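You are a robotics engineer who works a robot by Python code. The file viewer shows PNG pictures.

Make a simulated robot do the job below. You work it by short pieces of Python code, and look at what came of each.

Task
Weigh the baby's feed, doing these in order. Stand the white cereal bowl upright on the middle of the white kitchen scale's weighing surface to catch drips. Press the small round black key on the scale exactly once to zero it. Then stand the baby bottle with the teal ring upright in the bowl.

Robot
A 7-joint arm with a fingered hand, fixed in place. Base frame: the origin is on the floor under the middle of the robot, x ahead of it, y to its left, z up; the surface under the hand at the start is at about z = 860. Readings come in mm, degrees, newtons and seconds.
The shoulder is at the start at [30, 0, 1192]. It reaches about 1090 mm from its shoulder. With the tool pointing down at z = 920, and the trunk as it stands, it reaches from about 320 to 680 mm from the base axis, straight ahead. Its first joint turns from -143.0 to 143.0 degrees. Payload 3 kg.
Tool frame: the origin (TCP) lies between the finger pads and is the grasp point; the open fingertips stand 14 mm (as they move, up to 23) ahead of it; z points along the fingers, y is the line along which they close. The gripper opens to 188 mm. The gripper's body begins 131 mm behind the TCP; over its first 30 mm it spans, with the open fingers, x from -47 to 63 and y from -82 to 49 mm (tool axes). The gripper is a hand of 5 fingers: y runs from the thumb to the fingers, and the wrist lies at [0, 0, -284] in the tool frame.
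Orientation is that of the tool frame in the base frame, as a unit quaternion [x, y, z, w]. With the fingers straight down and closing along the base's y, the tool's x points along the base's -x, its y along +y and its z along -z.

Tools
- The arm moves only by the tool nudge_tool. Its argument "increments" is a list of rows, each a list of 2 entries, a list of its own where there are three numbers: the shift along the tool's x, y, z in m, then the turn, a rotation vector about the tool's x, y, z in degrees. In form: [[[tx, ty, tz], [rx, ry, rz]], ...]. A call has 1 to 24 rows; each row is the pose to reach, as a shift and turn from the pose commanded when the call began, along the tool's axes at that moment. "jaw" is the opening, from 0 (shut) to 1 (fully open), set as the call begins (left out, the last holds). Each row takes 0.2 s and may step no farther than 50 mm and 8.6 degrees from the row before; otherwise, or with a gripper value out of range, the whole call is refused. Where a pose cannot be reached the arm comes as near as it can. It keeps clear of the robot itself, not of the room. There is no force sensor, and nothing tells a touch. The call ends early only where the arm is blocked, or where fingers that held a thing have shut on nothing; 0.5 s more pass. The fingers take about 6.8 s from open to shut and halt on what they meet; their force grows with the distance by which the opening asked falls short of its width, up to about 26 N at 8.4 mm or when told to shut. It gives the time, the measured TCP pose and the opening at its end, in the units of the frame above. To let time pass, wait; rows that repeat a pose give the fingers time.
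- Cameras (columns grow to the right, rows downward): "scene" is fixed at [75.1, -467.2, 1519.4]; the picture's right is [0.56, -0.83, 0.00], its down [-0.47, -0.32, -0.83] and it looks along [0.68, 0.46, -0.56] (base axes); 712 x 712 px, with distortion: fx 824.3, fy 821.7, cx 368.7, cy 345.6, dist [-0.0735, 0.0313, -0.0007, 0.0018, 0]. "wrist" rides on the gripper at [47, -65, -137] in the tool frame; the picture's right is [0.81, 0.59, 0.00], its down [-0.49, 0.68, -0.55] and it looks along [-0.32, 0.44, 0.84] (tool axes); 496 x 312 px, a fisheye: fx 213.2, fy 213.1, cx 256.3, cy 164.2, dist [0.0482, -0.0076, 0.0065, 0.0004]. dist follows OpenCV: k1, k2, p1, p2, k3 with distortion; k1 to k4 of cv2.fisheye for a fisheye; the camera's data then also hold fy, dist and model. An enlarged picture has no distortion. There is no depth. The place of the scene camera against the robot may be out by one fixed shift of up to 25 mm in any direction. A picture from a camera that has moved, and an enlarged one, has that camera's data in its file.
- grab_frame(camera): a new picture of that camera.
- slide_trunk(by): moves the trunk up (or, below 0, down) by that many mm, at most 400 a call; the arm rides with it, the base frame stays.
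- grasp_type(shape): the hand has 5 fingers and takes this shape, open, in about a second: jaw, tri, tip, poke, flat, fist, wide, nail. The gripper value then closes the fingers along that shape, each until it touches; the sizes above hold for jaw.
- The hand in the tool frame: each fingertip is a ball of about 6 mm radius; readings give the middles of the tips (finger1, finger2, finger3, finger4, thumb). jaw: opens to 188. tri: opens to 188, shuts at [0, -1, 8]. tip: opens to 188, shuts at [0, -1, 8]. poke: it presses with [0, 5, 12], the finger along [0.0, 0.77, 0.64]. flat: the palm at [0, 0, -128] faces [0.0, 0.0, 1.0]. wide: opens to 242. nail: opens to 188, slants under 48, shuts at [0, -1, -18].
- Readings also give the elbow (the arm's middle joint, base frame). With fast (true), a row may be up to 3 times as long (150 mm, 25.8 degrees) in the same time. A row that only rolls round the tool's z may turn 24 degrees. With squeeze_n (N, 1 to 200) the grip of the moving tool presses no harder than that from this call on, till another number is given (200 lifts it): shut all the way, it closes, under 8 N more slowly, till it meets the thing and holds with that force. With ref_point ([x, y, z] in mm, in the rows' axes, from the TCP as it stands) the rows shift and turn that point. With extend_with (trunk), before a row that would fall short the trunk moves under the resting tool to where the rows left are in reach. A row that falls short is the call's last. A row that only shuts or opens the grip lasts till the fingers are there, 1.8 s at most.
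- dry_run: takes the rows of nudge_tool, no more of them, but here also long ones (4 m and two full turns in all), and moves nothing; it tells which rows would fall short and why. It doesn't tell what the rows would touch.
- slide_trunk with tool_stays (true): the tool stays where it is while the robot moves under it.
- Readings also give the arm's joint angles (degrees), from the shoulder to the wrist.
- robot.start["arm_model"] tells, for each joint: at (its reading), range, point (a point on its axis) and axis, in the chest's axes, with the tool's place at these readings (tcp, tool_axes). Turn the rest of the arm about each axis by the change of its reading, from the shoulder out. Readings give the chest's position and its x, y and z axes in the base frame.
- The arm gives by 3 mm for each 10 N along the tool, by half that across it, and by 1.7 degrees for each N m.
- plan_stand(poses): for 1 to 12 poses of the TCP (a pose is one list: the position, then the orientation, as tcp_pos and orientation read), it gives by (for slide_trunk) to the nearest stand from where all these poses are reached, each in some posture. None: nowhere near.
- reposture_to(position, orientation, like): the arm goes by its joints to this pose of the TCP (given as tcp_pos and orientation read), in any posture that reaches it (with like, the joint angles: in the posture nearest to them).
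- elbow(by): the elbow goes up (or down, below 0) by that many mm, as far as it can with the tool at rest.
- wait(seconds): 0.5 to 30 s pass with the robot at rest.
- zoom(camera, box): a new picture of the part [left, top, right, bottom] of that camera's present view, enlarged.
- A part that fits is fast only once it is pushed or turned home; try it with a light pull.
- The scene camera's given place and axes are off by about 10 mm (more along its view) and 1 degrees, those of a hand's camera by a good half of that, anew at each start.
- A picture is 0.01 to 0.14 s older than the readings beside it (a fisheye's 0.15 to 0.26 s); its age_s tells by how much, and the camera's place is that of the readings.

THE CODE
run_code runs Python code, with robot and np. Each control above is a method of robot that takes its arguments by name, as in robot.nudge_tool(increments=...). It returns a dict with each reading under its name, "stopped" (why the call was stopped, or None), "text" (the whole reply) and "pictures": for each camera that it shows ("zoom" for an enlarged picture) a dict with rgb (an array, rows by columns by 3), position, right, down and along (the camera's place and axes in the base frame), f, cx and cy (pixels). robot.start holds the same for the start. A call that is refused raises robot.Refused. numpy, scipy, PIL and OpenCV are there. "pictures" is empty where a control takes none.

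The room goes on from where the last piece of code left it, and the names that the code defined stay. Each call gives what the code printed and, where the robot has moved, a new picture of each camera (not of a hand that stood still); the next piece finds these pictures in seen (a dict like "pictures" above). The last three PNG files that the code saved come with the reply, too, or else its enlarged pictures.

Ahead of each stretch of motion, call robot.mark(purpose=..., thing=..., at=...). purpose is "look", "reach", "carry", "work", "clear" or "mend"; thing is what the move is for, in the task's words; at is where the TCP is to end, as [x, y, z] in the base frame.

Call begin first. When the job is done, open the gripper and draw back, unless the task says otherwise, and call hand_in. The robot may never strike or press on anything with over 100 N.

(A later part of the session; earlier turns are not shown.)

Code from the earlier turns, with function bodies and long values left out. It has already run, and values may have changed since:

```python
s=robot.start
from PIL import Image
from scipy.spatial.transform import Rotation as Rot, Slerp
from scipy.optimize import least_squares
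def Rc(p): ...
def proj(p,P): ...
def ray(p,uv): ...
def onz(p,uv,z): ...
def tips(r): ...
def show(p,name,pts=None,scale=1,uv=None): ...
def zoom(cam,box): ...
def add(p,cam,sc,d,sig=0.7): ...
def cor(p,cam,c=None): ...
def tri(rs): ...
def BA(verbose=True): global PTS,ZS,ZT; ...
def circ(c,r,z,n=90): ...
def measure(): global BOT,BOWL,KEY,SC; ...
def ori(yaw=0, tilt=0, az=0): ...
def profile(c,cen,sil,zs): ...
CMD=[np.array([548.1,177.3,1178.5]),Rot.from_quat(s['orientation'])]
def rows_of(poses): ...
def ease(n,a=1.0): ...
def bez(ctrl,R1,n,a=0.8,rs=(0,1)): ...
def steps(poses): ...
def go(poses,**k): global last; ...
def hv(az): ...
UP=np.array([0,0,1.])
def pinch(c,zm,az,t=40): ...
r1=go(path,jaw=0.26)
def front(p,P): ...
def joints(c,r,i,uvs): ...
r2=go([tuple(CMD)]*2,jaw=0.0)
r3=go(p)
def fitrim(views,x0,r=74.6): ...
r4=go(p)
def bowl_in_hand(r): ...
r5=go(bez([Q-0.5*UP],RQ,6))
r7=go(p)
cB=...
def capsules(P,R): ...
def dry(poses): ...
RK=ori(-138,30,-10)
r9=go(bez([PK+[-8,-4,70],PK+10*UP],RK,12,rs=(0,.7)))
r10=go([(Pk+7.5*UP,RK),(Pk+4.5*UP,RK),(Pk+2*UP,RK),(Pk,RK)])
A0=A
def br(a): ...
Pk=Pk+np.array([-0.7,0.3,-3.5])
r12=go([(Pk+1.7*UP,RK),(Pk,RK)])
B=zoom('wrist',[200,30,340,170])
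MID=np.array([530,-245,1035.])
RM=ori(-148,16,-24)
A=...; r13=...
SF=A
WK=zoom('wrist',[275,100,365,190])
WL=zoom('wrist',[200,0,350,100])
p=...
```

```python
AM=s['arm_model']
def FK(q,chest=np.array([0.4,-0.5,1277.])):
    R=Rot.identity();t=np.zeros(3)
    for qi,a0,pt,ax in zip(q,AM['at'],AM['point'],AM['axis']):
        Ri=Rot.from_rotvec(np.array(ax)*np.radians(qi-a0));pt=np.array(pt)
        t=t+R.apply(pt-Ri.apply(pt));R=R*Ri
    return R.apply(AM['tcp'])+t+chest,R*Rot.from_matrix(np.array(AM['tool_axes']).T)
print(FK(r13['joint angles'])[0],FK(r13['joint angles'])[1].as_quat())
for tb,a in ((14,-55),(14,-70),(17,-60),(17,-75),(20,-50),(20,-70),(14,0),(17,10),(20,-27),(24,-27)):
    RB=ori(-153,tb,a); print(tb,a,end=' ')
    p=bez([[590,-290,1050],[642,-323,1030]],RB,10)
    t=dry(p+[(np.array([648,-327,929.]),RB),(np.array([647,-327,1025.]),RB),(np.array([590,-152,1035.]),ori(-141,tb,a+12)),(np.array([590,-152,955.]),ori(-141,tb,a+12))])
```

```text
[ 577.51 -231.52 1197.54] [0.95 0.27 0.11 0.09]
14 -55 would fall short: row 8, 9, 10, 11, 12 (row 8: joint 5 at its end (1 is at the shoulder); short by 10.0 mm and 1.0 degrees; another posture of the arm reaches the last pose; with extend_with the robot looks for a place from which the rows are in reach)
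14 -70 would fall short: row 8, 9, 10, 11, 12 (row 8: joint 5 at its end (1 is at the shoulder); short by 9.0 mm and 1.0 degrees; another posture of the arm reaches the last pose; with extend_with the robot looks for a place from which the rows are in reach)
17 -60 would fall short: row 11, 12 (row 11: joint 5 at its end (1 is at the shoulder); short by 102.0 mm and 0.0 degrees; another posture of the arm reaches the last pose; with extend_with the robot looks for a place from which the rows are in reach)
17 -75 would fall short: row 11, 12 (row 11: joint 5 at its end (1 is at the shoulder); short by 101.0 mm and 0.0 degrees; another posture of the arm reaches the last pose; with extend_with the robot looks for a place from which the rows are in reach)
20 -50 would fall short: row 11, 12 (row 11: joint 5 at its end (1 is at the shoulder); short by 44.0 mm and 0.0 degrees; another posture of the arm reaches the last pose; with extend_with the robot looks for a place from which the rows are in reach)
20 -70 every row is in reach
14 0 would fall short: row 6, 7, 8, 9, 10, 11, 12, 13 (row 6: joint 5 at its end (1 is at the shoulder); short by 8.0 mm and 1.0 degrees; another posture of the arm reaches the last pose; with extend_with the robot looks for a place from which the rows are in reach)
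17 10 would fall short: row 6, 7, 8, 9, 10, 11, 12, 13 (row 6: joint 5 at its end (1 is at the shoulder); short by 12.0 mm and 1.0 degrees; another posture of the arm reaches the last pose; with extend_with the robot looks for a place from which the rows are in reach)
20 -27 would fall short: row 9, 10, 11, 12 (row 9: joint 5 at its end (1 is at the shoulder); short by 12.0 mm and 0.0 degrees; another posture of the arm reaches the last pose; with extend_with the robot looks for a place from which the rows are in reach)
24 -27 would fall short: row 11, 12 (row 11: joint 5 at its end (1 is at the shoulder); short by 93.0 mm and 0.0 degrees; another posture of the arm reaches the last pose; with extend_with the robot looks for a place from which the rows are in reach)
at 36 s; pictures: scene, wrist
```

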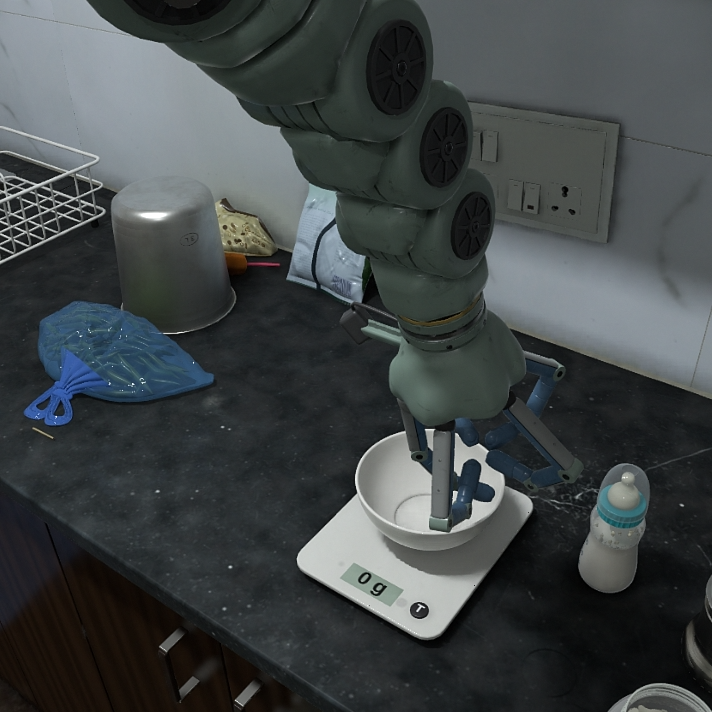

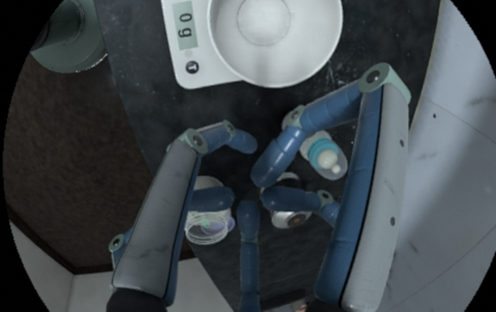

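```python
RS=[s,r1,r2,r3,r4,r5,r7,r9,r10,r13]
def Rax(a,d): return Rot.from_euler(a,d,degrees=True).as_matrix()
def FK(q,L=None,chest=np.array([0.4,-0.5,1277.]),full=False):
    L=LL if L is None else L
    t=chest+[30,0,-85];R=Rax('z',-q[0]);t=t+R[:,2]*L[0];pts=[t]
    seq=[('y',1,L[1]),('y',1,L[1]),('y',1,L[2]),('x',2,L[3]),('x',2,L[4]),('y',3,L[5]),('y',3,L[5]),('y',3,L[5]),('y',3,L[6]),('z',4,0),('y',5,L[7]),('y',5,L[7]),('y',5,284)]
    for a,i,l in seq: R=R@Rax(a,q[i]);t=t+R[:,2]*l;pts.append(t)
    R=R@Rax('z',q[6]+L[8])
    return (t,Rot.from_matrix(R),np.array(pts)) if full else (t,Rot.from_matrix(R))
def f(L):
    r=[]
    for x in RS:
        t,R=FK(x['joint angles'],L,np.array(x['chest position'])); r+=list(t-x['tcp_pos'])+list(np.degrees((R.inv()*Rot.from_quat(x['orientation'])).as_rotvec())*3)
    return np.r_[r,(L[:8]-[90,60,60,60,60,60,110,60])/20]
sol=least_squares(f,[90,60,60,60,60,60,110,60,0.]);LL=sol.x;print(LL,np.abs(sol.fun).max())
lo,hi=np.array(AM['range']).T
def IK(P,R,like):
    def g(q):
        t,r=FK(q);return np.r_[t-P,np.degrees((r.inv()*R).as_rotvec())*5,(q-like)*np.array([1,3,2,4,1,3,1])*0.01]
    so=least_squares(g,np.clip(like,lo+1,hi-1),bounds=(lo,hi));return so.x,np.abs(so.fun[:6]).max()
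q0=np.array(r13['joint angles'])
for tb in (8,10,12):
    RB=ori(-153,tb,-27)
    for P in ([648,-328,929],[645,-326,1030]): print(tb,P,IK(np.array(P),RB,np.array([27,22,0,15,0,14,36.])))
RB=ori(-153,11,-27)
for P in ([635,-321,1050],[600,-296,1060]):
  for like in ([27,22,0,15,0,14,36.],[50,20,-25,15,50,15,0.]):
    q1,e=IK(np.array(P),RB,np.array(like));print(P,q1,e)
    print(np.array([np.r_[FK(q0+(q1-q0)*u)[0],FK(q0+(q1-q0)*u)[1].apply([0,0,1])] for u in np.linspace(0,1,7)]))
```

```text
[ 86.66  58.63  59.94  66.62  58.53  59.7  117.65  60.63  90.03] 2.845314476903127
8 [648, -328, 929] (array([28.  , 35.52,  0.01, -5.27,  0.15, 28.64, 34.96]), np.float64(2.456730434888023))
8 [645, -326, 1030] (array([27.95, 30.99,  0.02, -3.34,  0.14, 30.79, 35.  ]), np.float64(0.04454119634796522))
10 [648, -328, 929] (array([27.98, 32.9 ,  0.03, -0.71,  0.2 , 24.72, 34.89]), np.float64(0.016632537526850275))
10 [645, -326, 1030] (array([27.92, 27.98,  0.05,  1.89,  0.17, 26.17, 34.93]), np.float64(0.009656284920321896))
12 [648, -328, 929] (array([27.98, 30.85,  0.05,  2.97,  0.25, 21.19, 34.81]), np.float64(0.007123240508537975))
12 [645, -326, 1030] (array([27.91, 26.39,  0.07,  4.74,  0.2 , 23.29, 34.87]), np.float64(0.005550624597666276))
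[635, -321, 1050] [27.91 25.14  0.09  5.6   0.17 23.73 34.85] 0.00489304860638043
[[ 529.32 -243.69 1034.68    0.26   -0.11   -0.96]
 [ 646.34 -366.52 1115.41    0.55   -0.36   -0.75]
 [ 744.   -381.04 1197.78    0.77   -0.33   -0.54]
 [ 796.76 -324.79 1220.04    0.86   -0.12   -0.5 ]
 [ 788.72 -267.1  1173.44    0.76    0.08   -0.64]
 [ 726.35 -262.52 1098.24    0.5     0.09   -0.86]
 [ 635.   -321.   1050.      0.17   -0.09   -0.98]]
[635, -321, 1050] [41.01 25.65 -8.93  4.49  3.38 24.5  39.12] 0.006199403814019133
[[ 529.32 -243.69 1034.68    0.26   -0.11   -0.96]
 [ 646.17 -383.89 1125.58    0.55   -0.39   -0.74]
 [ 745.09 -401.62 1214.23    0.78   -0.36   -0.52]
 [ 798.79 -340.92 1232.68    0.86   -0.13   -0.49]
 [ 788.59 -278.29 1178.26    0.76    0.07   -0.65]
 [ 723.66 -269.21 1098.95    0.49    0.09   -0.87]
 [ 634.99 -321.   1050.      0.17   -0.09   -0.98]]
[600, -296, 1060] [27.36 20.89  0.08 12.04  0.03 19.39 35.45] 0.0012570248728310208
[[ 529.32 -243.69 1034.68    0.26   -0.11   -0.96]
 [ 628.44 -344.97 1104.16    0.51   -0.34   -0.79]
 [ 714.4  -356.3  1174.39    0.72   -0.32   -0.61]
 [ 761.18 -307.04 1197.65    0.81   -0.14   -0.57]
 [ 752.38 -252.67 1163.85    0.73    0.04   -0.68]
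 [ 691.12 -242.9  1101.96    0.49    0.07   -0.87]
 [ 600.   -296.   1060.      0.17   -0.09   -0.98]]
[600, -296, 1060] [ 50.01  21.33 -16.44   9.8   13.73  20.86  39.2 ] 0.0038655220683218167
[[ 529.32 -243.69 1034.68    0.26   -0.11   -0.96]
 [ 629.75 -375.78 1124.63    0.52   -0.39   -0.76]
 [ 717.55 -398.77 1211.34    0.73   -0.38   -0.56]
 [ 768.02 -347.29 1235.34    0.83   -0.19   -0.53]
 [ 760.18 -284.36 1190.09    0.75    0.     -0.67]
 [ 695.24 -261.73 1114.49    0.5     0.05   -0.87]
 [ 600.   -296.   1060.      0.17   -0.09   -0.98]]
at 36 s; pictures: none, as the robot has not moved
```

```python
for dz in (0,100,180):
  for tb,a in ((12,-50),(14,-60),(16,-65),(18,-70)):
    RB=ori(-153,tb,a);o=[]
    for P in ([648,-328,929],[645,-326,1025]):
        q,e=IK(np.array(P)-dz*UP,RB,np.array([10,25,20,10,155,-20,-130.]));o+=[q.round(),round(e,1)]
    print(dz,tb,a,*o)
RB=ori(-153,10,-27)
for P in ([600,-296,1050],[620,-311,1045]):
  for like in ([27,22,0,15,0,14,36.],[10,20,20,12,-20,20,36.],[-10,20,30,12,-30,20,36.]):
    q1,e=IK(np.array(P),RB,np.array(like))
    X=np.array([FK(q0+(q1-q0)*u)[0] for u in np.linspace(0,1,21)]);Ln=np.linspace(X[0],X[-1],21)
    print(P,q1,round(e,2),np.linalg.norm(X[:,None]-Ln[None],axis=2).min(1).max(),X.max(0))
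```

```text
0 12 -50 [  14.   28.    6.    9.  164.  -16. -133.] 33.7 [   2.   25.   15.    7.  164.  -20. -143.] 21.5
0 14 -60 [  43.   35.  -14.   -3.  164.  -26. -132.] 0.0 [   4.   26.   13.    6.  164.  -21. -142.] 13.7
0 16 -65 [  40.   33.  -12.    1.  164.  -23. -130.] 0.0 [   6.   26.   11.    5.  164.  -22. -140.] 6.6
0 18 -70 [  27.   31.   -4.    3.  164.  -21. -130.] 0.0 [   8.   27.    9.    4.  164.  -23. -139.] 0.0
100 12 -50 [  41.   37.  -11.   -1.  164.  -21. -133.] 11.0 [  14.   28.    6.    9.  164.  -15. -133.] 32.6
100 14 -60 [  34.   37.   -7.   -1.  164.  -21. -133.] 6.6 [  45.   34.  -15.   -2.  164.  -25. -131.] 0.0
100 16 -65 [  29.   37.   -4.   -1.  164.  -21. -132.] 4.2 [  41.   32.  -13.    1.  164.  -23. -129.] 0.0
100 18 -70 [  23.   37.   -1.   -1.  164.  -21. -132.] 3.5 [  25.   31.   -3.    4.  164.  -20. -130.] 0.0
180 12 -50 [  34.   37.   -6.    3.  164.  -14. -130.] 23.8 [  42.   37.  -12.   -2.  164.  -22. -133.] 7.2
180 14 -60 [  29.   37.   -3.    3.  164.  -14. -130.] 22.8 [  36.   37.   -8.   -2.  164.  -23. -133.] 2.9
180 16 -65 [  24.   37.   -1.    3.  164.  -14. -130.] 21.9 [  30.   37.   -5.   -2.  164.  -22. -133.] 0.2
180 18 -70 [  23.   37.   -0.    3.  161.  -14. -127.] 22.1 [  23.   36.   -1.   -1.  164.  -21. -132.] 0.0
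[600, -296, 1050] [27.36 21.58  0.07 11.41  0.03 19.87 35.45] 0.0 218.98328429419195 [ 767.69 -239.66 1194.47]
[600, -296, 1050] [  6.41  22.06  15.29   9.4  -11.55  21.21  31.42] 0.0 231.84235691873008 [ 782.16 -217.34 1193.77]
[600, -296, 1050] [ -1.79  22.75  20.57   7.42 -13.15  22.51  28.5 ] 0.0 246.12508238323585 [ 793.39 -211.85 1201.09]
[620, -311, 1045] [27.72 23.9   0.09  7.86  0.11 22.29 35.04] 0.0 230.89428026363026 [ 788.18 -243.69 1208.14]
[620, -311, 1045] [11.27 24.5  11.58  6.33 -5.51 23.34 30.27] 0.0 237.91122592278984 [ 798.72 -235.82 1205.52]
[620, -311, 1045] [ 5.06 25.2  15.68  4.85 -6.1  24.37 27.99] 0.0 246.97943171466466 [ 806.45 -232.26 1209.49]
at 36 s; pictures: none, as the robot has not moved
```

```python
BC=np.array([649.0,-328.8]); RB=ori(-153,10.5,-27)
GB=np.r_[BC,921.5]-RB.apply([0,0,7.5])
robot.mark(purpose='reach',thing='baby bottle with the teal ring',at=GB.round().tolist())
for P in ([585,-286,1052],[565,-272,1050],[545,-257,1048]):
    P=np.array(P,float); q1,e=IK(P,RB,np.array([27,20,0,15,0,14,36.]))
    try:
        r14=robot.reposture_to(position=P.tolist(),orientation=RB.as_quat().tolist(),like=q1.tolist()); print(r14['text']); CMD[:]=[P,RB]; break
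    except robot.Refused as ex: print(P,ex)
else: r14=None
if r14 and not r14['stopped']:
    r15=robot.grasp_type(shape='jaw'); print(tips(r15))
    PB=GB+np.r_[-4*hv(-27)[:2],98]
    p=bez([PB+[-15,10,30],PB],RB,14)
    dry(p+[(GB,RB),(GB+105*UP,RB),(np.array([590,-152,1035.]),ori(-141,10.5,-15)),(np.array([590,-152,955.]),ori(-141,10.5,-15))])
```

```text
t: 39.9
tcp_pos: [585.1, -286.2, 1051.6]
orientation: [0.968, 0.233, 0.07, 0.058]
opening: 0.2
shape: poke
fingertips: [[15.6, -4.5, -50.1], [9.2, 13.1, -51.3], [-9.2, 13.2, -51.1], [-14.4, -6.0, -50.9], [0.0, -0.1, 7.6]]
joint angles: [27.4, 19.9, -0.1, 14.1, 0.2, 17.7, 35.5]
elbow: [383.1, -178.1, 1478.9]
trunk travel left (down, up): [-300.0, 190.0]
chest position: [0.4, -0.2, 1276.7]
chest axes: [[1.0, 0.0001, 0.0], [-0.0001, 1.0, 0.0], [0.0, 0.0, 1.0]]
[[ 656.38 -216.74 1049.02]
 [ 672.71 -330.56 1061.99]
 [ 569.63 -383.59 1049.4 ]
 [ 490.44 -302.87 1030.18]
 [ 542.41 -200.36 1029.06]]
every row is in reach
at 41 s; pictures: scene, wrist
```

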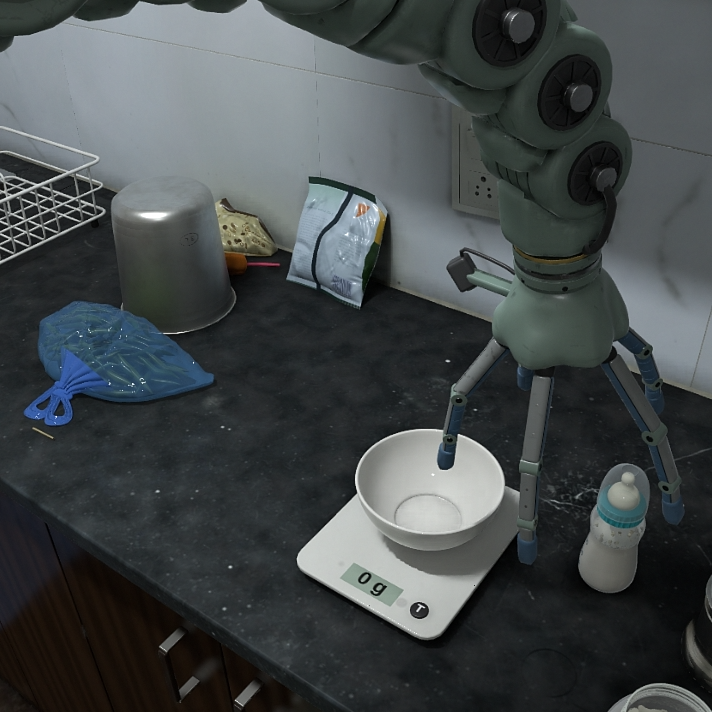

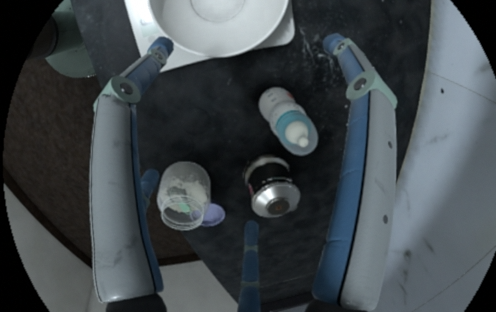

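```python
WM=zoom('wrist',[245,75,335,165])
show(cor(WM,'w'),'b.png',np.r_[circ(BC,BOT[3],BOT[2],40),circ(BC,BOT[6],BOT[5],12),circ(BC,BOT[4],ZT+3,40)],2)
p=bez([np.r_[GB[:2]+[-3,2],1052],np.r_[GB[:2],1050],np.r_[GB[:2],1000],GB],RB,24,a=.9)
print(steps(p)); print(np.array([x[0] for x in p]).round()[::2]); dry(p)
```

```text
(np.float64(11.011158197206733), np.float64(0.0))
[[ 587. -287. 1052.]
 [ 596. -294. 1052.]
 [ 609. -302. 1052.]
 [ 623. -311. 1050.]
 [ 633. -318. 1045.]
 [ 641. -323. 1037.]
 [ 645. -326. 1023.]
 [ 647. -328. 1005.]
 [ 648. -328.  983.]
 [ 648. -328.  961.]
 [ 648. -328.  943.]
 [ 648. -328.  931.]]
every row is in reach
at 41 s; pictures: scene, wrist, b.png
```

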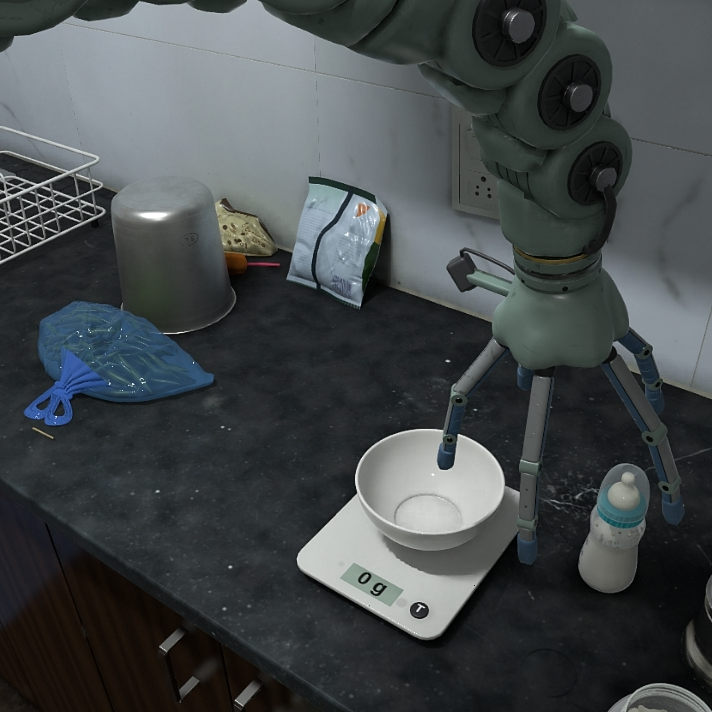

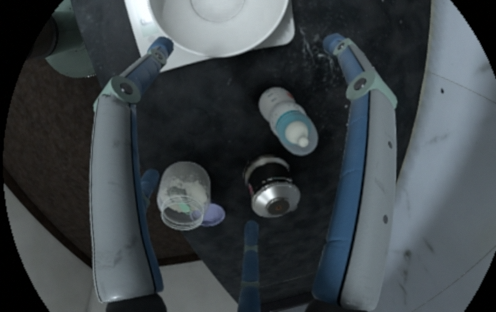

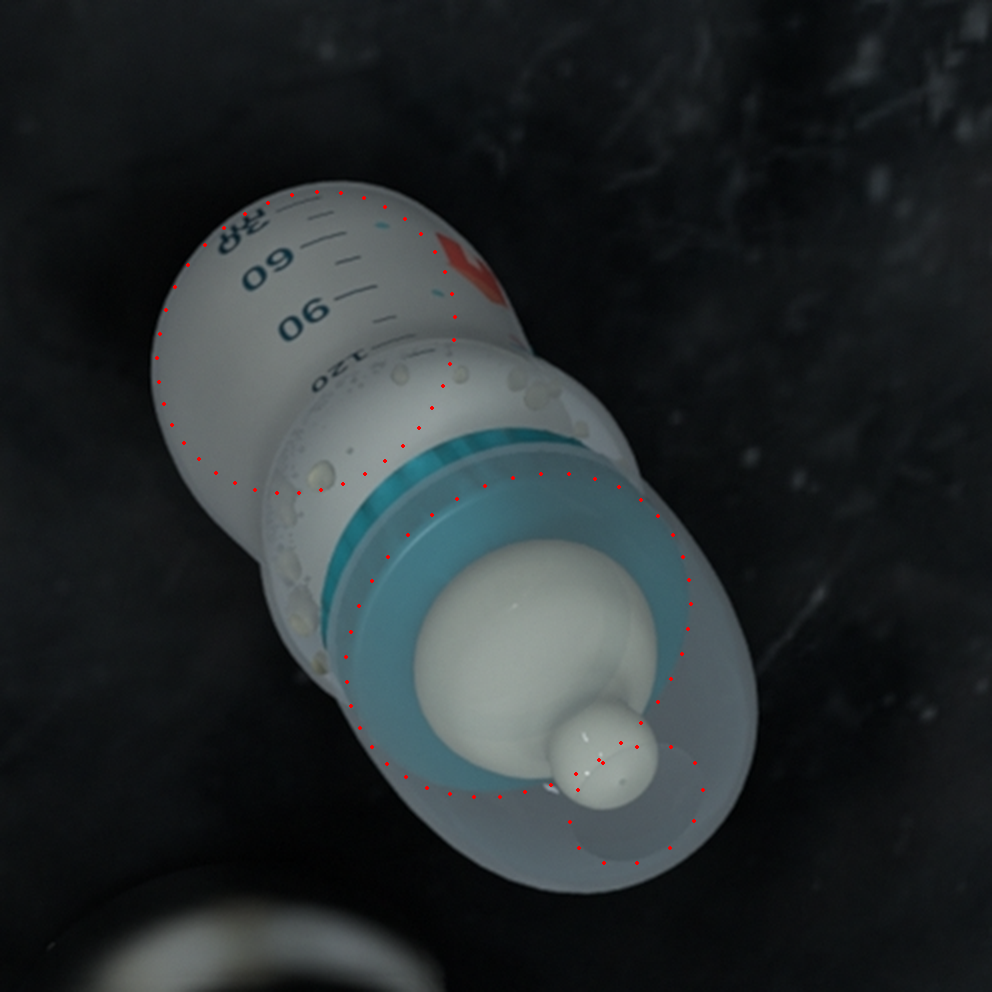

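```python
r16=go(p,jaw=0.45); print(tips(r16),tips(r16).mean(0))
def bottle_pts(b): return np.r_[circ(b,BOT[3],BOT[2]-ZT+b[2],30),circ(b,BOT[6],BOT[5]-ZT+b[2],12),circ(b,BOT[4],b[2]+3,30)]
if not r16['stopped'] and np.linalg.norm(tips(r16).mean(0)[:2]-BC)<3.5:
    r17=go([tuple(CMD)],jaw=0.0,squeeze_n=18); print(tips(r17),tips(r17).mean(0))
A=zoom('scene',[520,420,712,612]); B=zoom('wrist',[190,90,400,300])
show(cor(A,'s'),'a.png',np.r_[bottle_pts(np.r_[BC,ZT]),tips(last)],1.5)
show(cor(B,'w'),'b.png',bottle_pts(np.r_[BC,ZT]),2)
```

```text
t: 46.1
tcp_pos: [647.0, -328.3, 929.5]
orientation: [0.968, 0.233, 0.07, 0.059]
opening: 84.5
shape: jaw
fingertips: [[46.0, -14.2, 7.3], [27.8, 39.5, 7.6], [-28.4, 38.3, 8.1], [-44.7, -15.2, 7.4], [-0.5, -48.9, 7.5]]
joint angles: [26.9, 32.0, 0.9, 0.9, 0.6, 23.3, 34.2]
elbow: [425.7, -207.3, 1309.8]
joints allow a turn about the tool's z of: [140.0, -210.0]
trunk travel left (down, up): [-300.0, 190.0]
chest position: [0.4, -0.2, 1276.7]
chest axes: [[1.0, 0.0, 0.0], [0.0, 1.0, 0.0], [0.0, 0.0, 1.0]]
cmd [ 647.78 -328.18  928.87] err [-0.78 -0.12  0.63] [ 0.04  0.06 -0.06]
[[ 682.45 -295.2   925.21]
 [ 690.24 -351.08  930.83]
 [ 640.25 -375.88  924.09]
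 [ 602.07 -336.    915.16]
 [ 626.12 -285.89  914.89]] [ 648.23 -328.81  922.04]
t: 48.3
tcp_pos: [647.0, -328.0, 929.2]
orientation: [0.968, 0.233, 0.07, 0.059]
opening: 44.2
shape: jaw
fingertips: [[26.7, -8.4, 7.1], [17.5, 22.9, 6.9], [-15.1, 20.8, 7.4], [-25.2, -8.3, 7.0], [0.1, -25.2, 7.4]]
joint angles: [26.9, 32.0, 0.9, 0.8, 0.6, 23.3, 34.2]
elbow: [425.0, -208.5, 1310.4]
joints allow a turn about the tool's z of: [140.0, -210.0]
trunk travel left (down, up): [-300.0, 190.0]
chest position: [0.5, -0.2, 1276.7]
chest axes: [[1.0, 0.0, -0.0001], [0.0, 1.0, 0.0], [0.0001, 0.0, 1.0]]
cmd [ 647.78 -328.18  928.87] err [-0.78  0.18  0.33] [ 0.04  0.06 -0.06]
[[ 667.98 -308.88  923.87]
 [ 673.7  -340.78  927.67]
 [ 644.11 -353.94  923.35]
 [ 622.25 -332.81  918.38]
 [ 637.13 -306.27  918.23]] [ 649.03 -328.54  922.3 ]
at 49 s; pictures: scene, wrist, a.png, b.png
```

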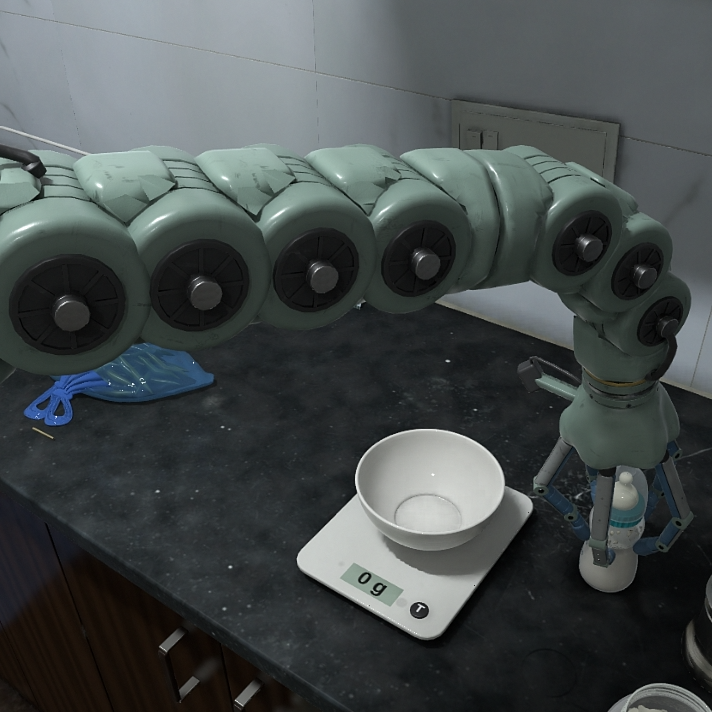

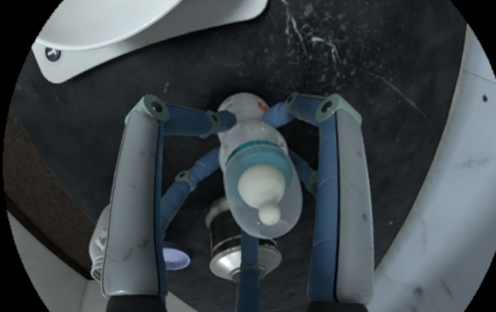

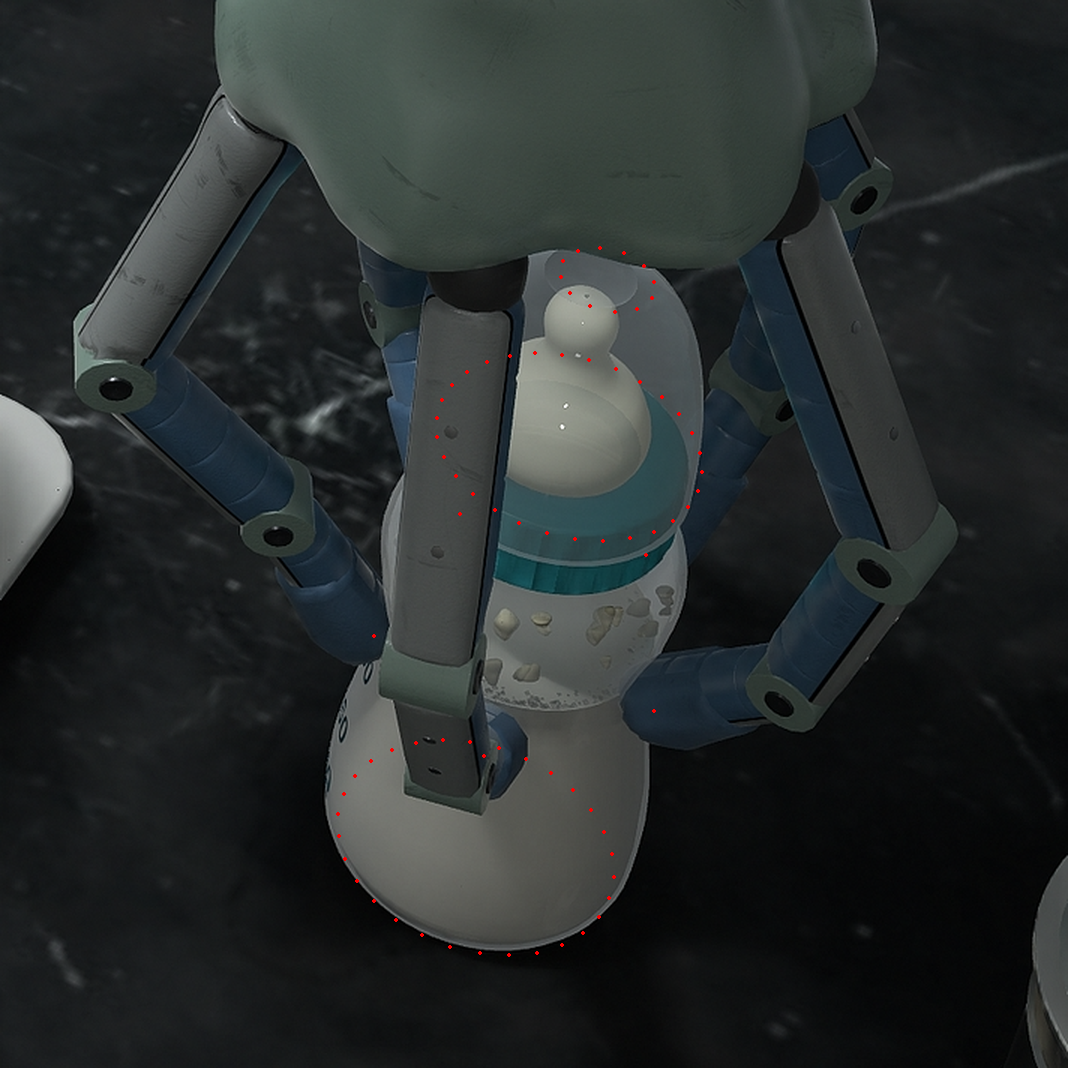

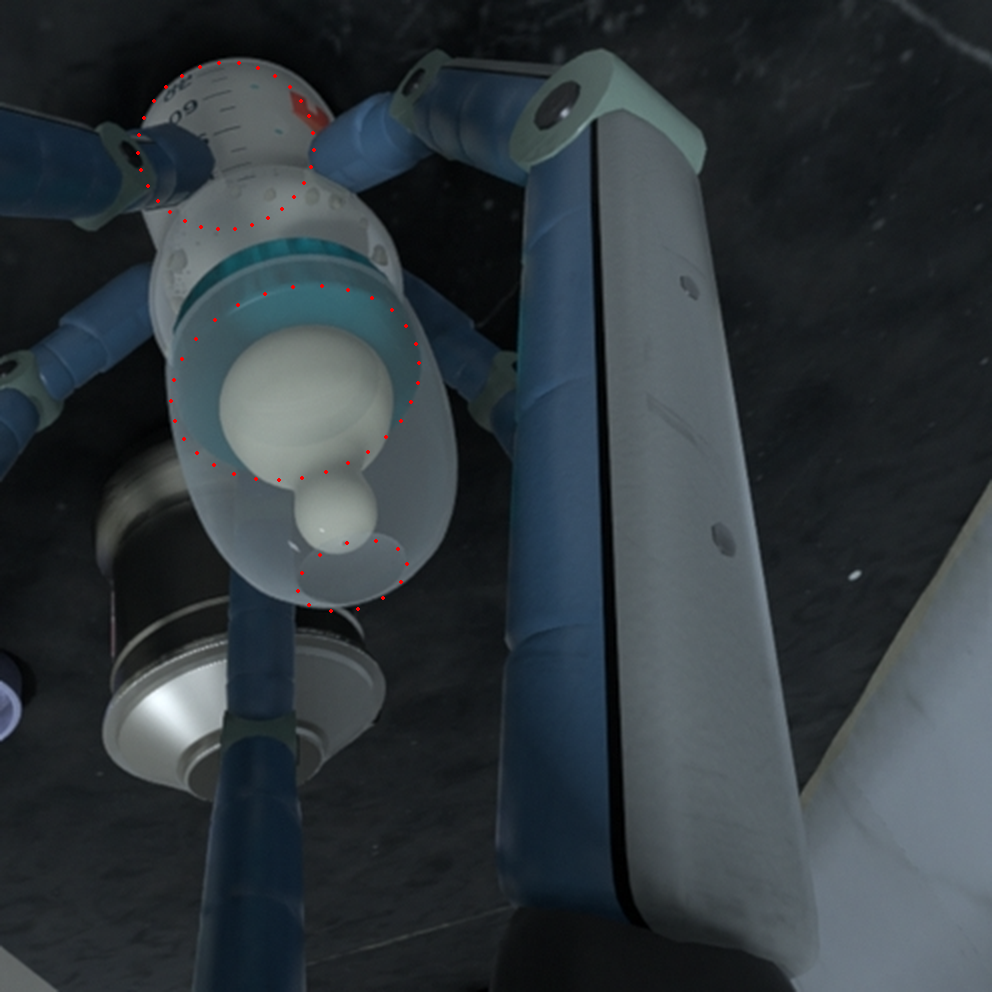

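```python
R17=Rot.from_quat(r17['orientation']);P17=np.array(r17['tcp_pos'])
base_t=R17.inv().apply(np.r_[BC,ZT]-P17); bp_t=R17.inv().apply(bottle_pts(np.r_[BC,ZT])-P17)
FL=np.array([591.8,-153.0,ZS+9]); RP=ori(-141,10.5,-15); PP=FL-RP.apply(base_t)
p=bez([GB+95*UP,GB+[0,0,165],PP+[0,0,140],PP+95*UP,PP+14*UP],RP,24,a=.9)
bs=np.array([x[0]+x[1].apply(base_t) for x in p]); d=np.linalg.norm(bs[:,:2]-FL[:2],axis=1)
clr=np.hypot(np.maximum(np.abs(d-72.4)-30.2,0),np.maximum(bs[:,2]-951,0)); print(steps(p),np.c_[d,bs[:,2],clr].round().T)
if clr.min()>15 and 'every row' in dry(p):
    robot.mark(purpose='carry',thing='baby bottle with the teal ring',at=PP.round().tolist())
    r18=go(p)
    bp=Rot.from_quat(r18['orientation']).apply(bp_t)+r18['tcp_pos']
    A=zoom('scene',[300,350,570,620]); B=zoom('wrist',[160,50,360,250])
    show(cor(A,'s'),'a.png',np.r_[bp,tips(last)],1.5)
    show(cor(B,'w'),'b.png',np.r_[bp,circ(FL,34,FL[2],40),circ(FL,74.6,cB[2],60)],2)
```

```text
(np.float64(21.151207265336474), np.float64(0.7234375000000035)) [[ 185.  185.  185.  184.  183.  179.  172.  163.  149.  133.  113.   93.   72.   53.   36.   23.   13.    7.    3.    1.    0.    0.    0.    0.]
 [ 866.  874.  886.  900.  916.  932.  949.  965.  978.  989.  997. 1002. 1002.  999.  993.  984.  973.  961.  948.  935.  924.  914.  908.  904.]
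 [  83.   83.   82.   82.   80.   76.   70.   62.   54.   49.   47.   51.   51.   48.   43.   38.   37.   37.   39.   41.   42.   42.   42.   42.]]
every row is in reach
t: 54.0
tcp_pos: [587.9, -153.5, 972.0]
orientation: [0.939, 0.331, 0.077, 0.052]
opening: 43.9
shape: jaw
fingertips: [[26.7, -8.4, 7.1], [17.5, 22.9, 6.9], [-15.1, 20.8, 7.4], [-25.2, -8.3, 7.0], [0.1, -25.2, 7.4]]
joint angles: [17.9, 20.2, -2.3, 19.0, 4.0, 11.0, 34.3]
elbow: [408.8, -101.1, 1445.2]
joints allow a turn about the tool's z of: [140.0, -210.0]
trunk travel left (down, up): [-300.0, 190.0]
chest position: [0.3, -0.2, 1276.7]
chest axes: [[1.0, 0.0, 0.0001], [0.0, 1.0, 0.0], [-0.0001, 0.0, 1.0]]
cmd [ 589.7  -152.56  970.69] err [-1.8  -0.94  1.31] [-0.09  0.15  0.17]
at 54 s; pictures: scene, wrist, a.png, b.png
```

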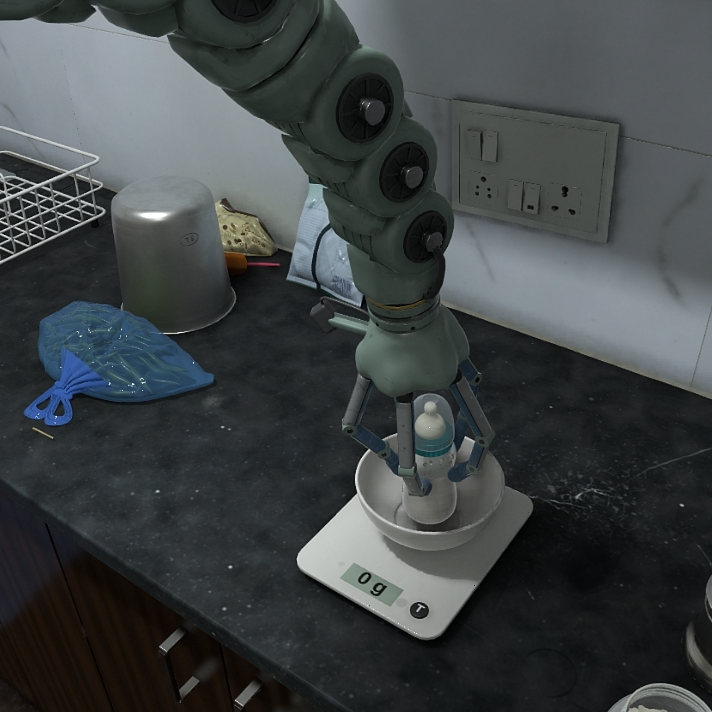

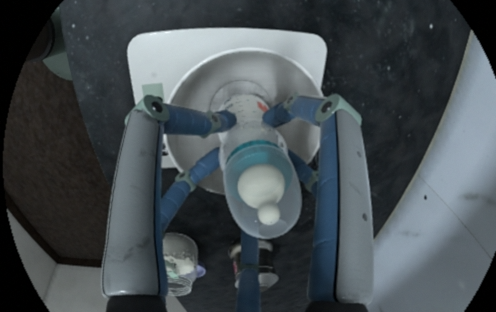

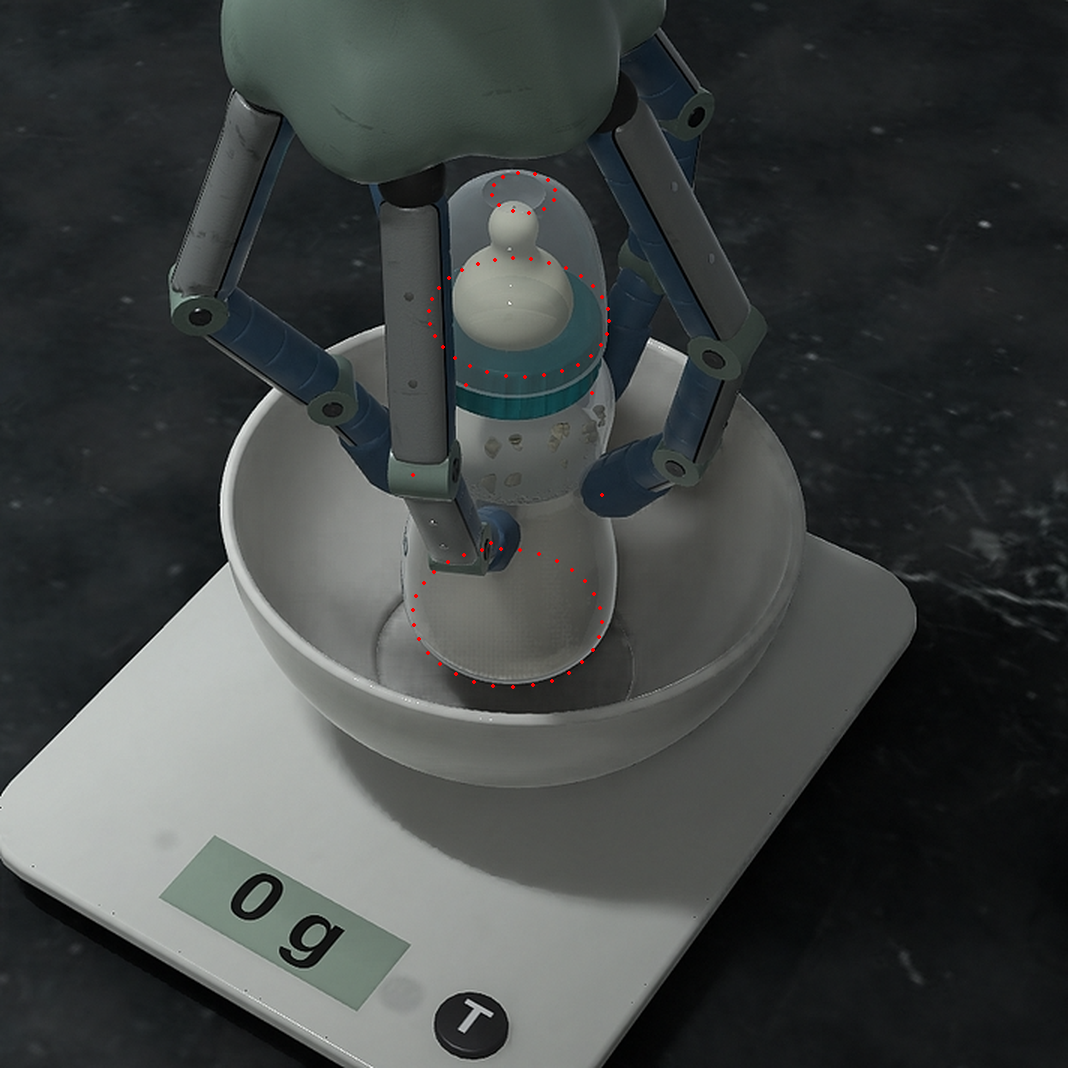

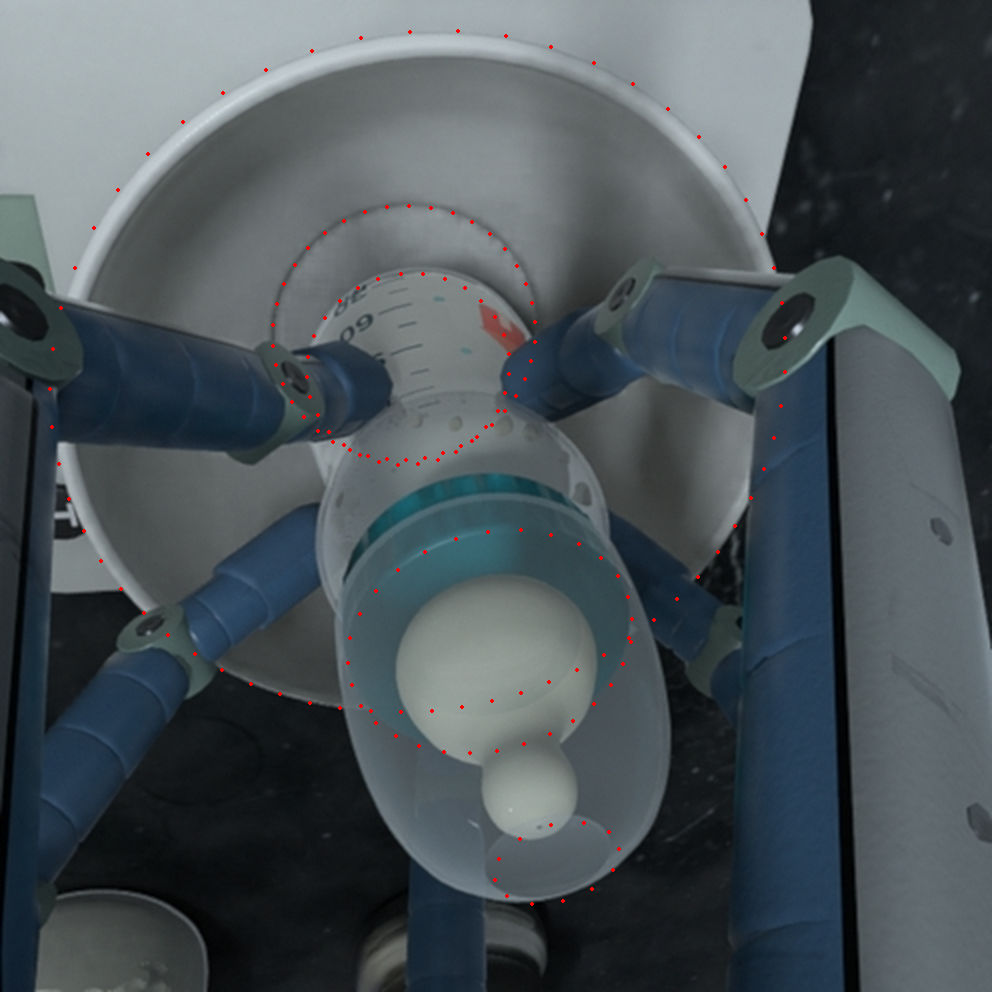

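```python
r19=go(bez([PP+[1.2,0.3,-1.8]],RP,6))
A=zoom('scene',[300,350,570,620]); show(A,'a.png')
```

```text
t: 55.7
tcp_pos: [590.5, -152.3, 953.5]
orientation: [0.939, 0.331, 0.077, 0.052]
opening: 43.8
shape: jaw
fingertips: [[26.7, -8.4, 7.1], [17.5, 22.9, 6.9], [-15.1, 20.8, 7.4], [-25.2, -8.3, 7.0], [0.1, -25.2, 7.4]]
joint angles: [17.9, 21.0, -2.5, 18.7, 3.9, 10.5, 34.6]
elbow: [412.6, -101.3, 1428.7]
joints allow a turn about the tool's z of: [140.0, -210.0]
trunk travel left (down, up): [-300.0, 190.0]
chest position: [0.5, -0.2, 1276.7]
chest axes: [[1.0, 0.0, -0.0001], [0.0, 1.0, 0.0], [0.0001, 0.0, 1.0]]
cmd [ 590.9  -152.26  954.89] err [-0.4  -0.04 -1.39] [-0.09  0.15  0.17]
at 56 s; pictures: scene, wrist, a.png
```

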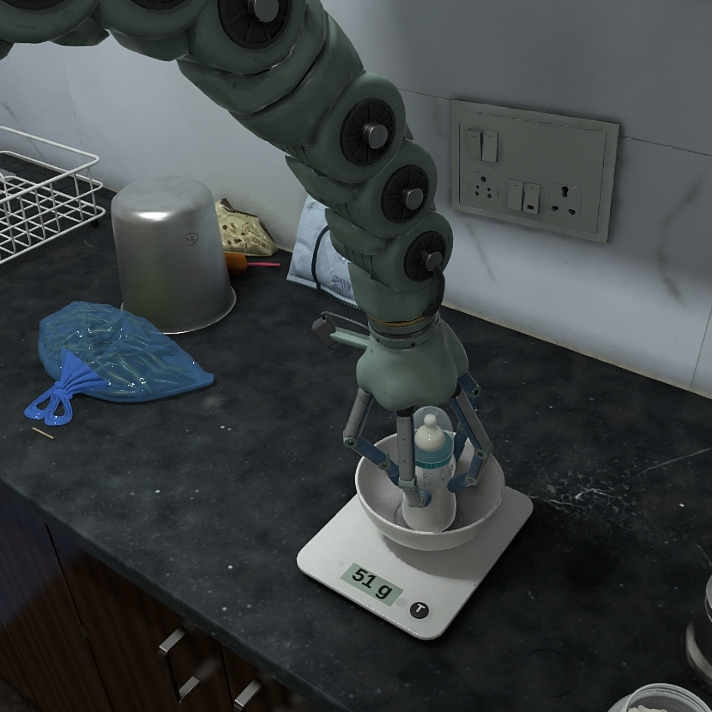

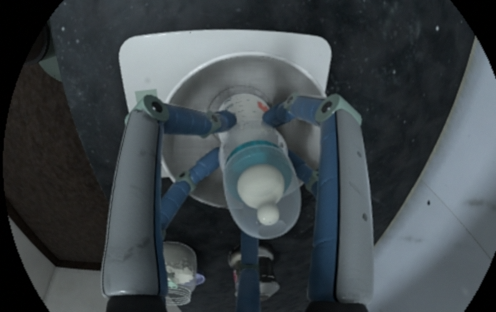

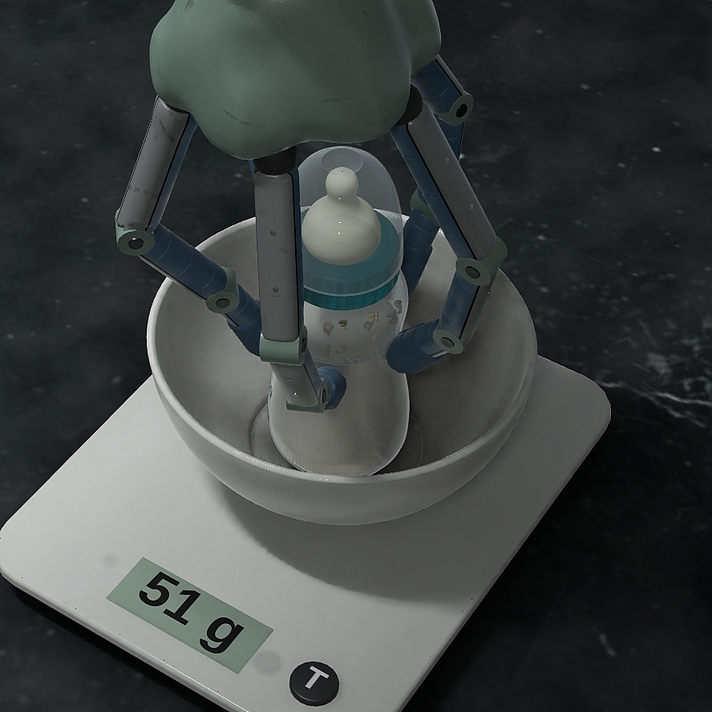

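```python
END=np.array([545,-110,1130.])
robot.mark(purpose='clear',thing='baby bottle with the teal ring',at=END.tolist())
r20=go([tuple(CMD)],jaw=0.39)
A=zoom('scene',[300,350,570,620]); show(cor(A,'s'),'a.png',bottle_pts(FL))
p=bez([CMD[0]+70*UP,CMD[0]+130*UP,CMD[0]+170*UP,END],RP,14); print(np.array([x[0] for x in p]).round()); dry(p)
```

```text
t: 57.0
tcp_pos: [590.5, -152.3, 953.4]
orientation: [0.939, 0.331, 0.077, 0.052]
opening: 73.4
shape: jaw
fingertips: [[40.3, -12.7, 8.4], [25.2, 34.8, 6.9], [-24.5, 34.5, 8.3], [-39.0, -13.2, 8.1], [-0.9, -43.0, 7.4]]
joint angles: [17.9, 21.0, -2.5, 18.7, 3.9, 10.5, 34.6]
elbow: [412.6, -101.3, 1428.7]
joints allow a turn about the tool's z of: [140.0, -210.0]
trunk travel left (down, up): [-300.0, 190.0]
chest position: [0.4, -0.2, 1276.7]
chest axes: [[1.0, 0.0, 0.0], [0.0, 1.0, 0.0], [0.0, 0.0, 1.0]]
cmd [ 590.9  -152.26  954.89] err [-0.4  -0.04 -1.49] [-0.09  0.15  0.17]
[[ 591. -152.  962.]
 [ 591. -152.  975.]
 [ 591. -152.  992.]
 [ 591. -152. 1012.]
 [ 591. -152. 1033.]
 [ 590. -151. 1055.]
 [ 588. -150. 1075.]
 [ 585. -147. 1092.]
 [ 580. -142. 1106.]
 [ 574. -136. 1116.]
 [ 565. -129. 1123.]
 [ 557. -121. 1127.]
 [ 550. -114. 1129.]
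 [ 545. -110. 1130.]]
every row is in reach
at 57 s; pictures: scene, wrist, a.png
```

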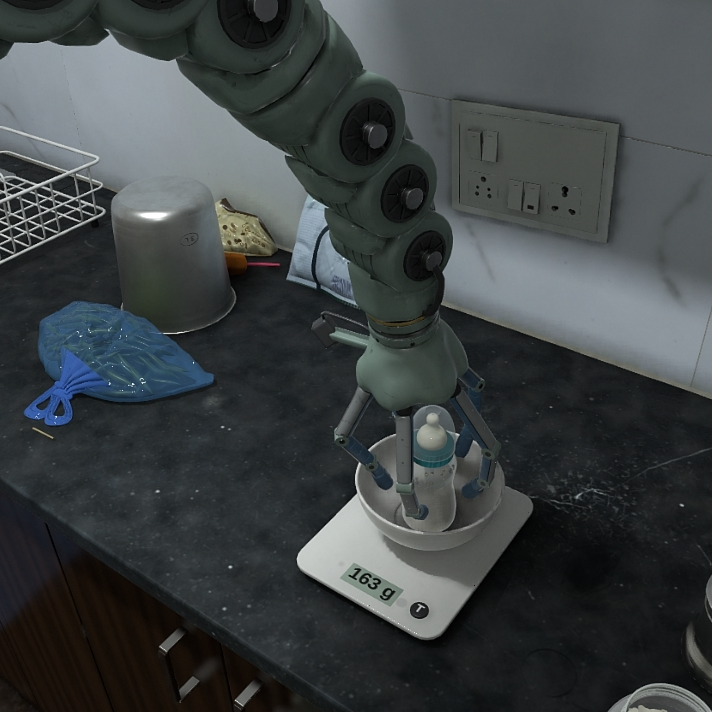

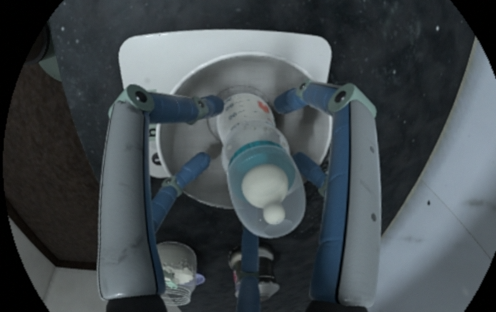

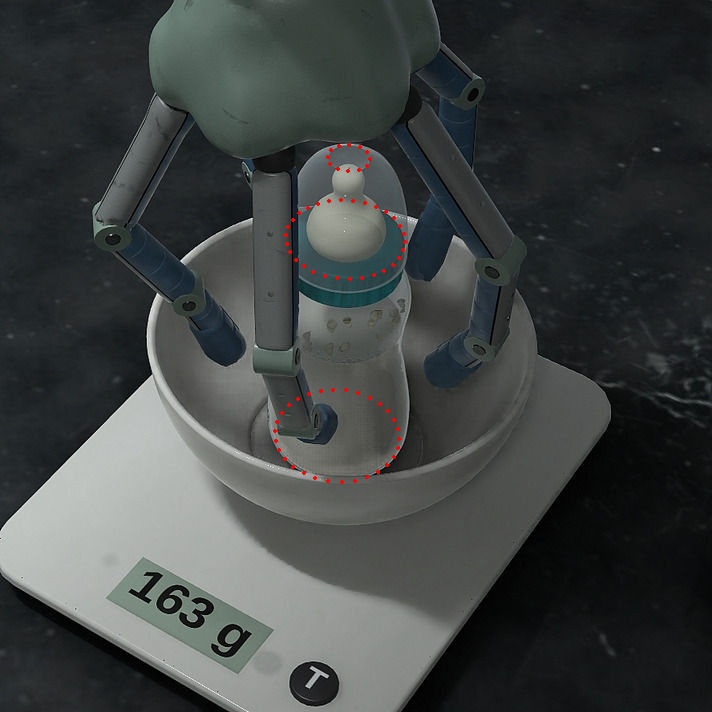

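```python
r21=go(p,jaw=0.8)
A=zoom('scene',[280,380,560,660]); show(cor(A,'s'),'a.png',np.r_[bottle_pts(FL),circ(cB,74.6,cB[2],60)],1.5)
B=zoom('wrist',[200,30,380,210]); show(B,'b.png',None,2)
```

```text
t: 60.2
tcp_pos: [545.5, -111.4, 1130.6]
orientation: [0.939, 0.331, 0.077, 0.053]
opening: 146.8
shape: jaw
fingertips: [[77.0, -25.0, 8.0], [48.2, 66.2, 8.1], [-47.5, 65.7, 8.1], [-76.9, -24.8, 7.7], [-0.2, -80.9, 7.5]]
joint angles: [14.6, 11.6, -3.0, 22.1, 5.9, 15.3, 36.6]
elbow: [332.7, -57.0, 1576.1]
joints allow a turn about the tool's z of: [150.0, -230.0]
trunk travel left (down, up): [-300.0, 190.0]
chest position: [0.3, -0.2, 1276.7]
chest axes: [[1.0, 0.0, 0.0001], [0.0, 1.0, 0.0], [-0.0001, 0.0, 1.0]]
cmd [ 545. -110. 1130.] err [ 0.5 -1.4  0.6] [-0.2   0.12  0.16]
at 60 s; pictures: scene, wrist, a.png, b.png
```

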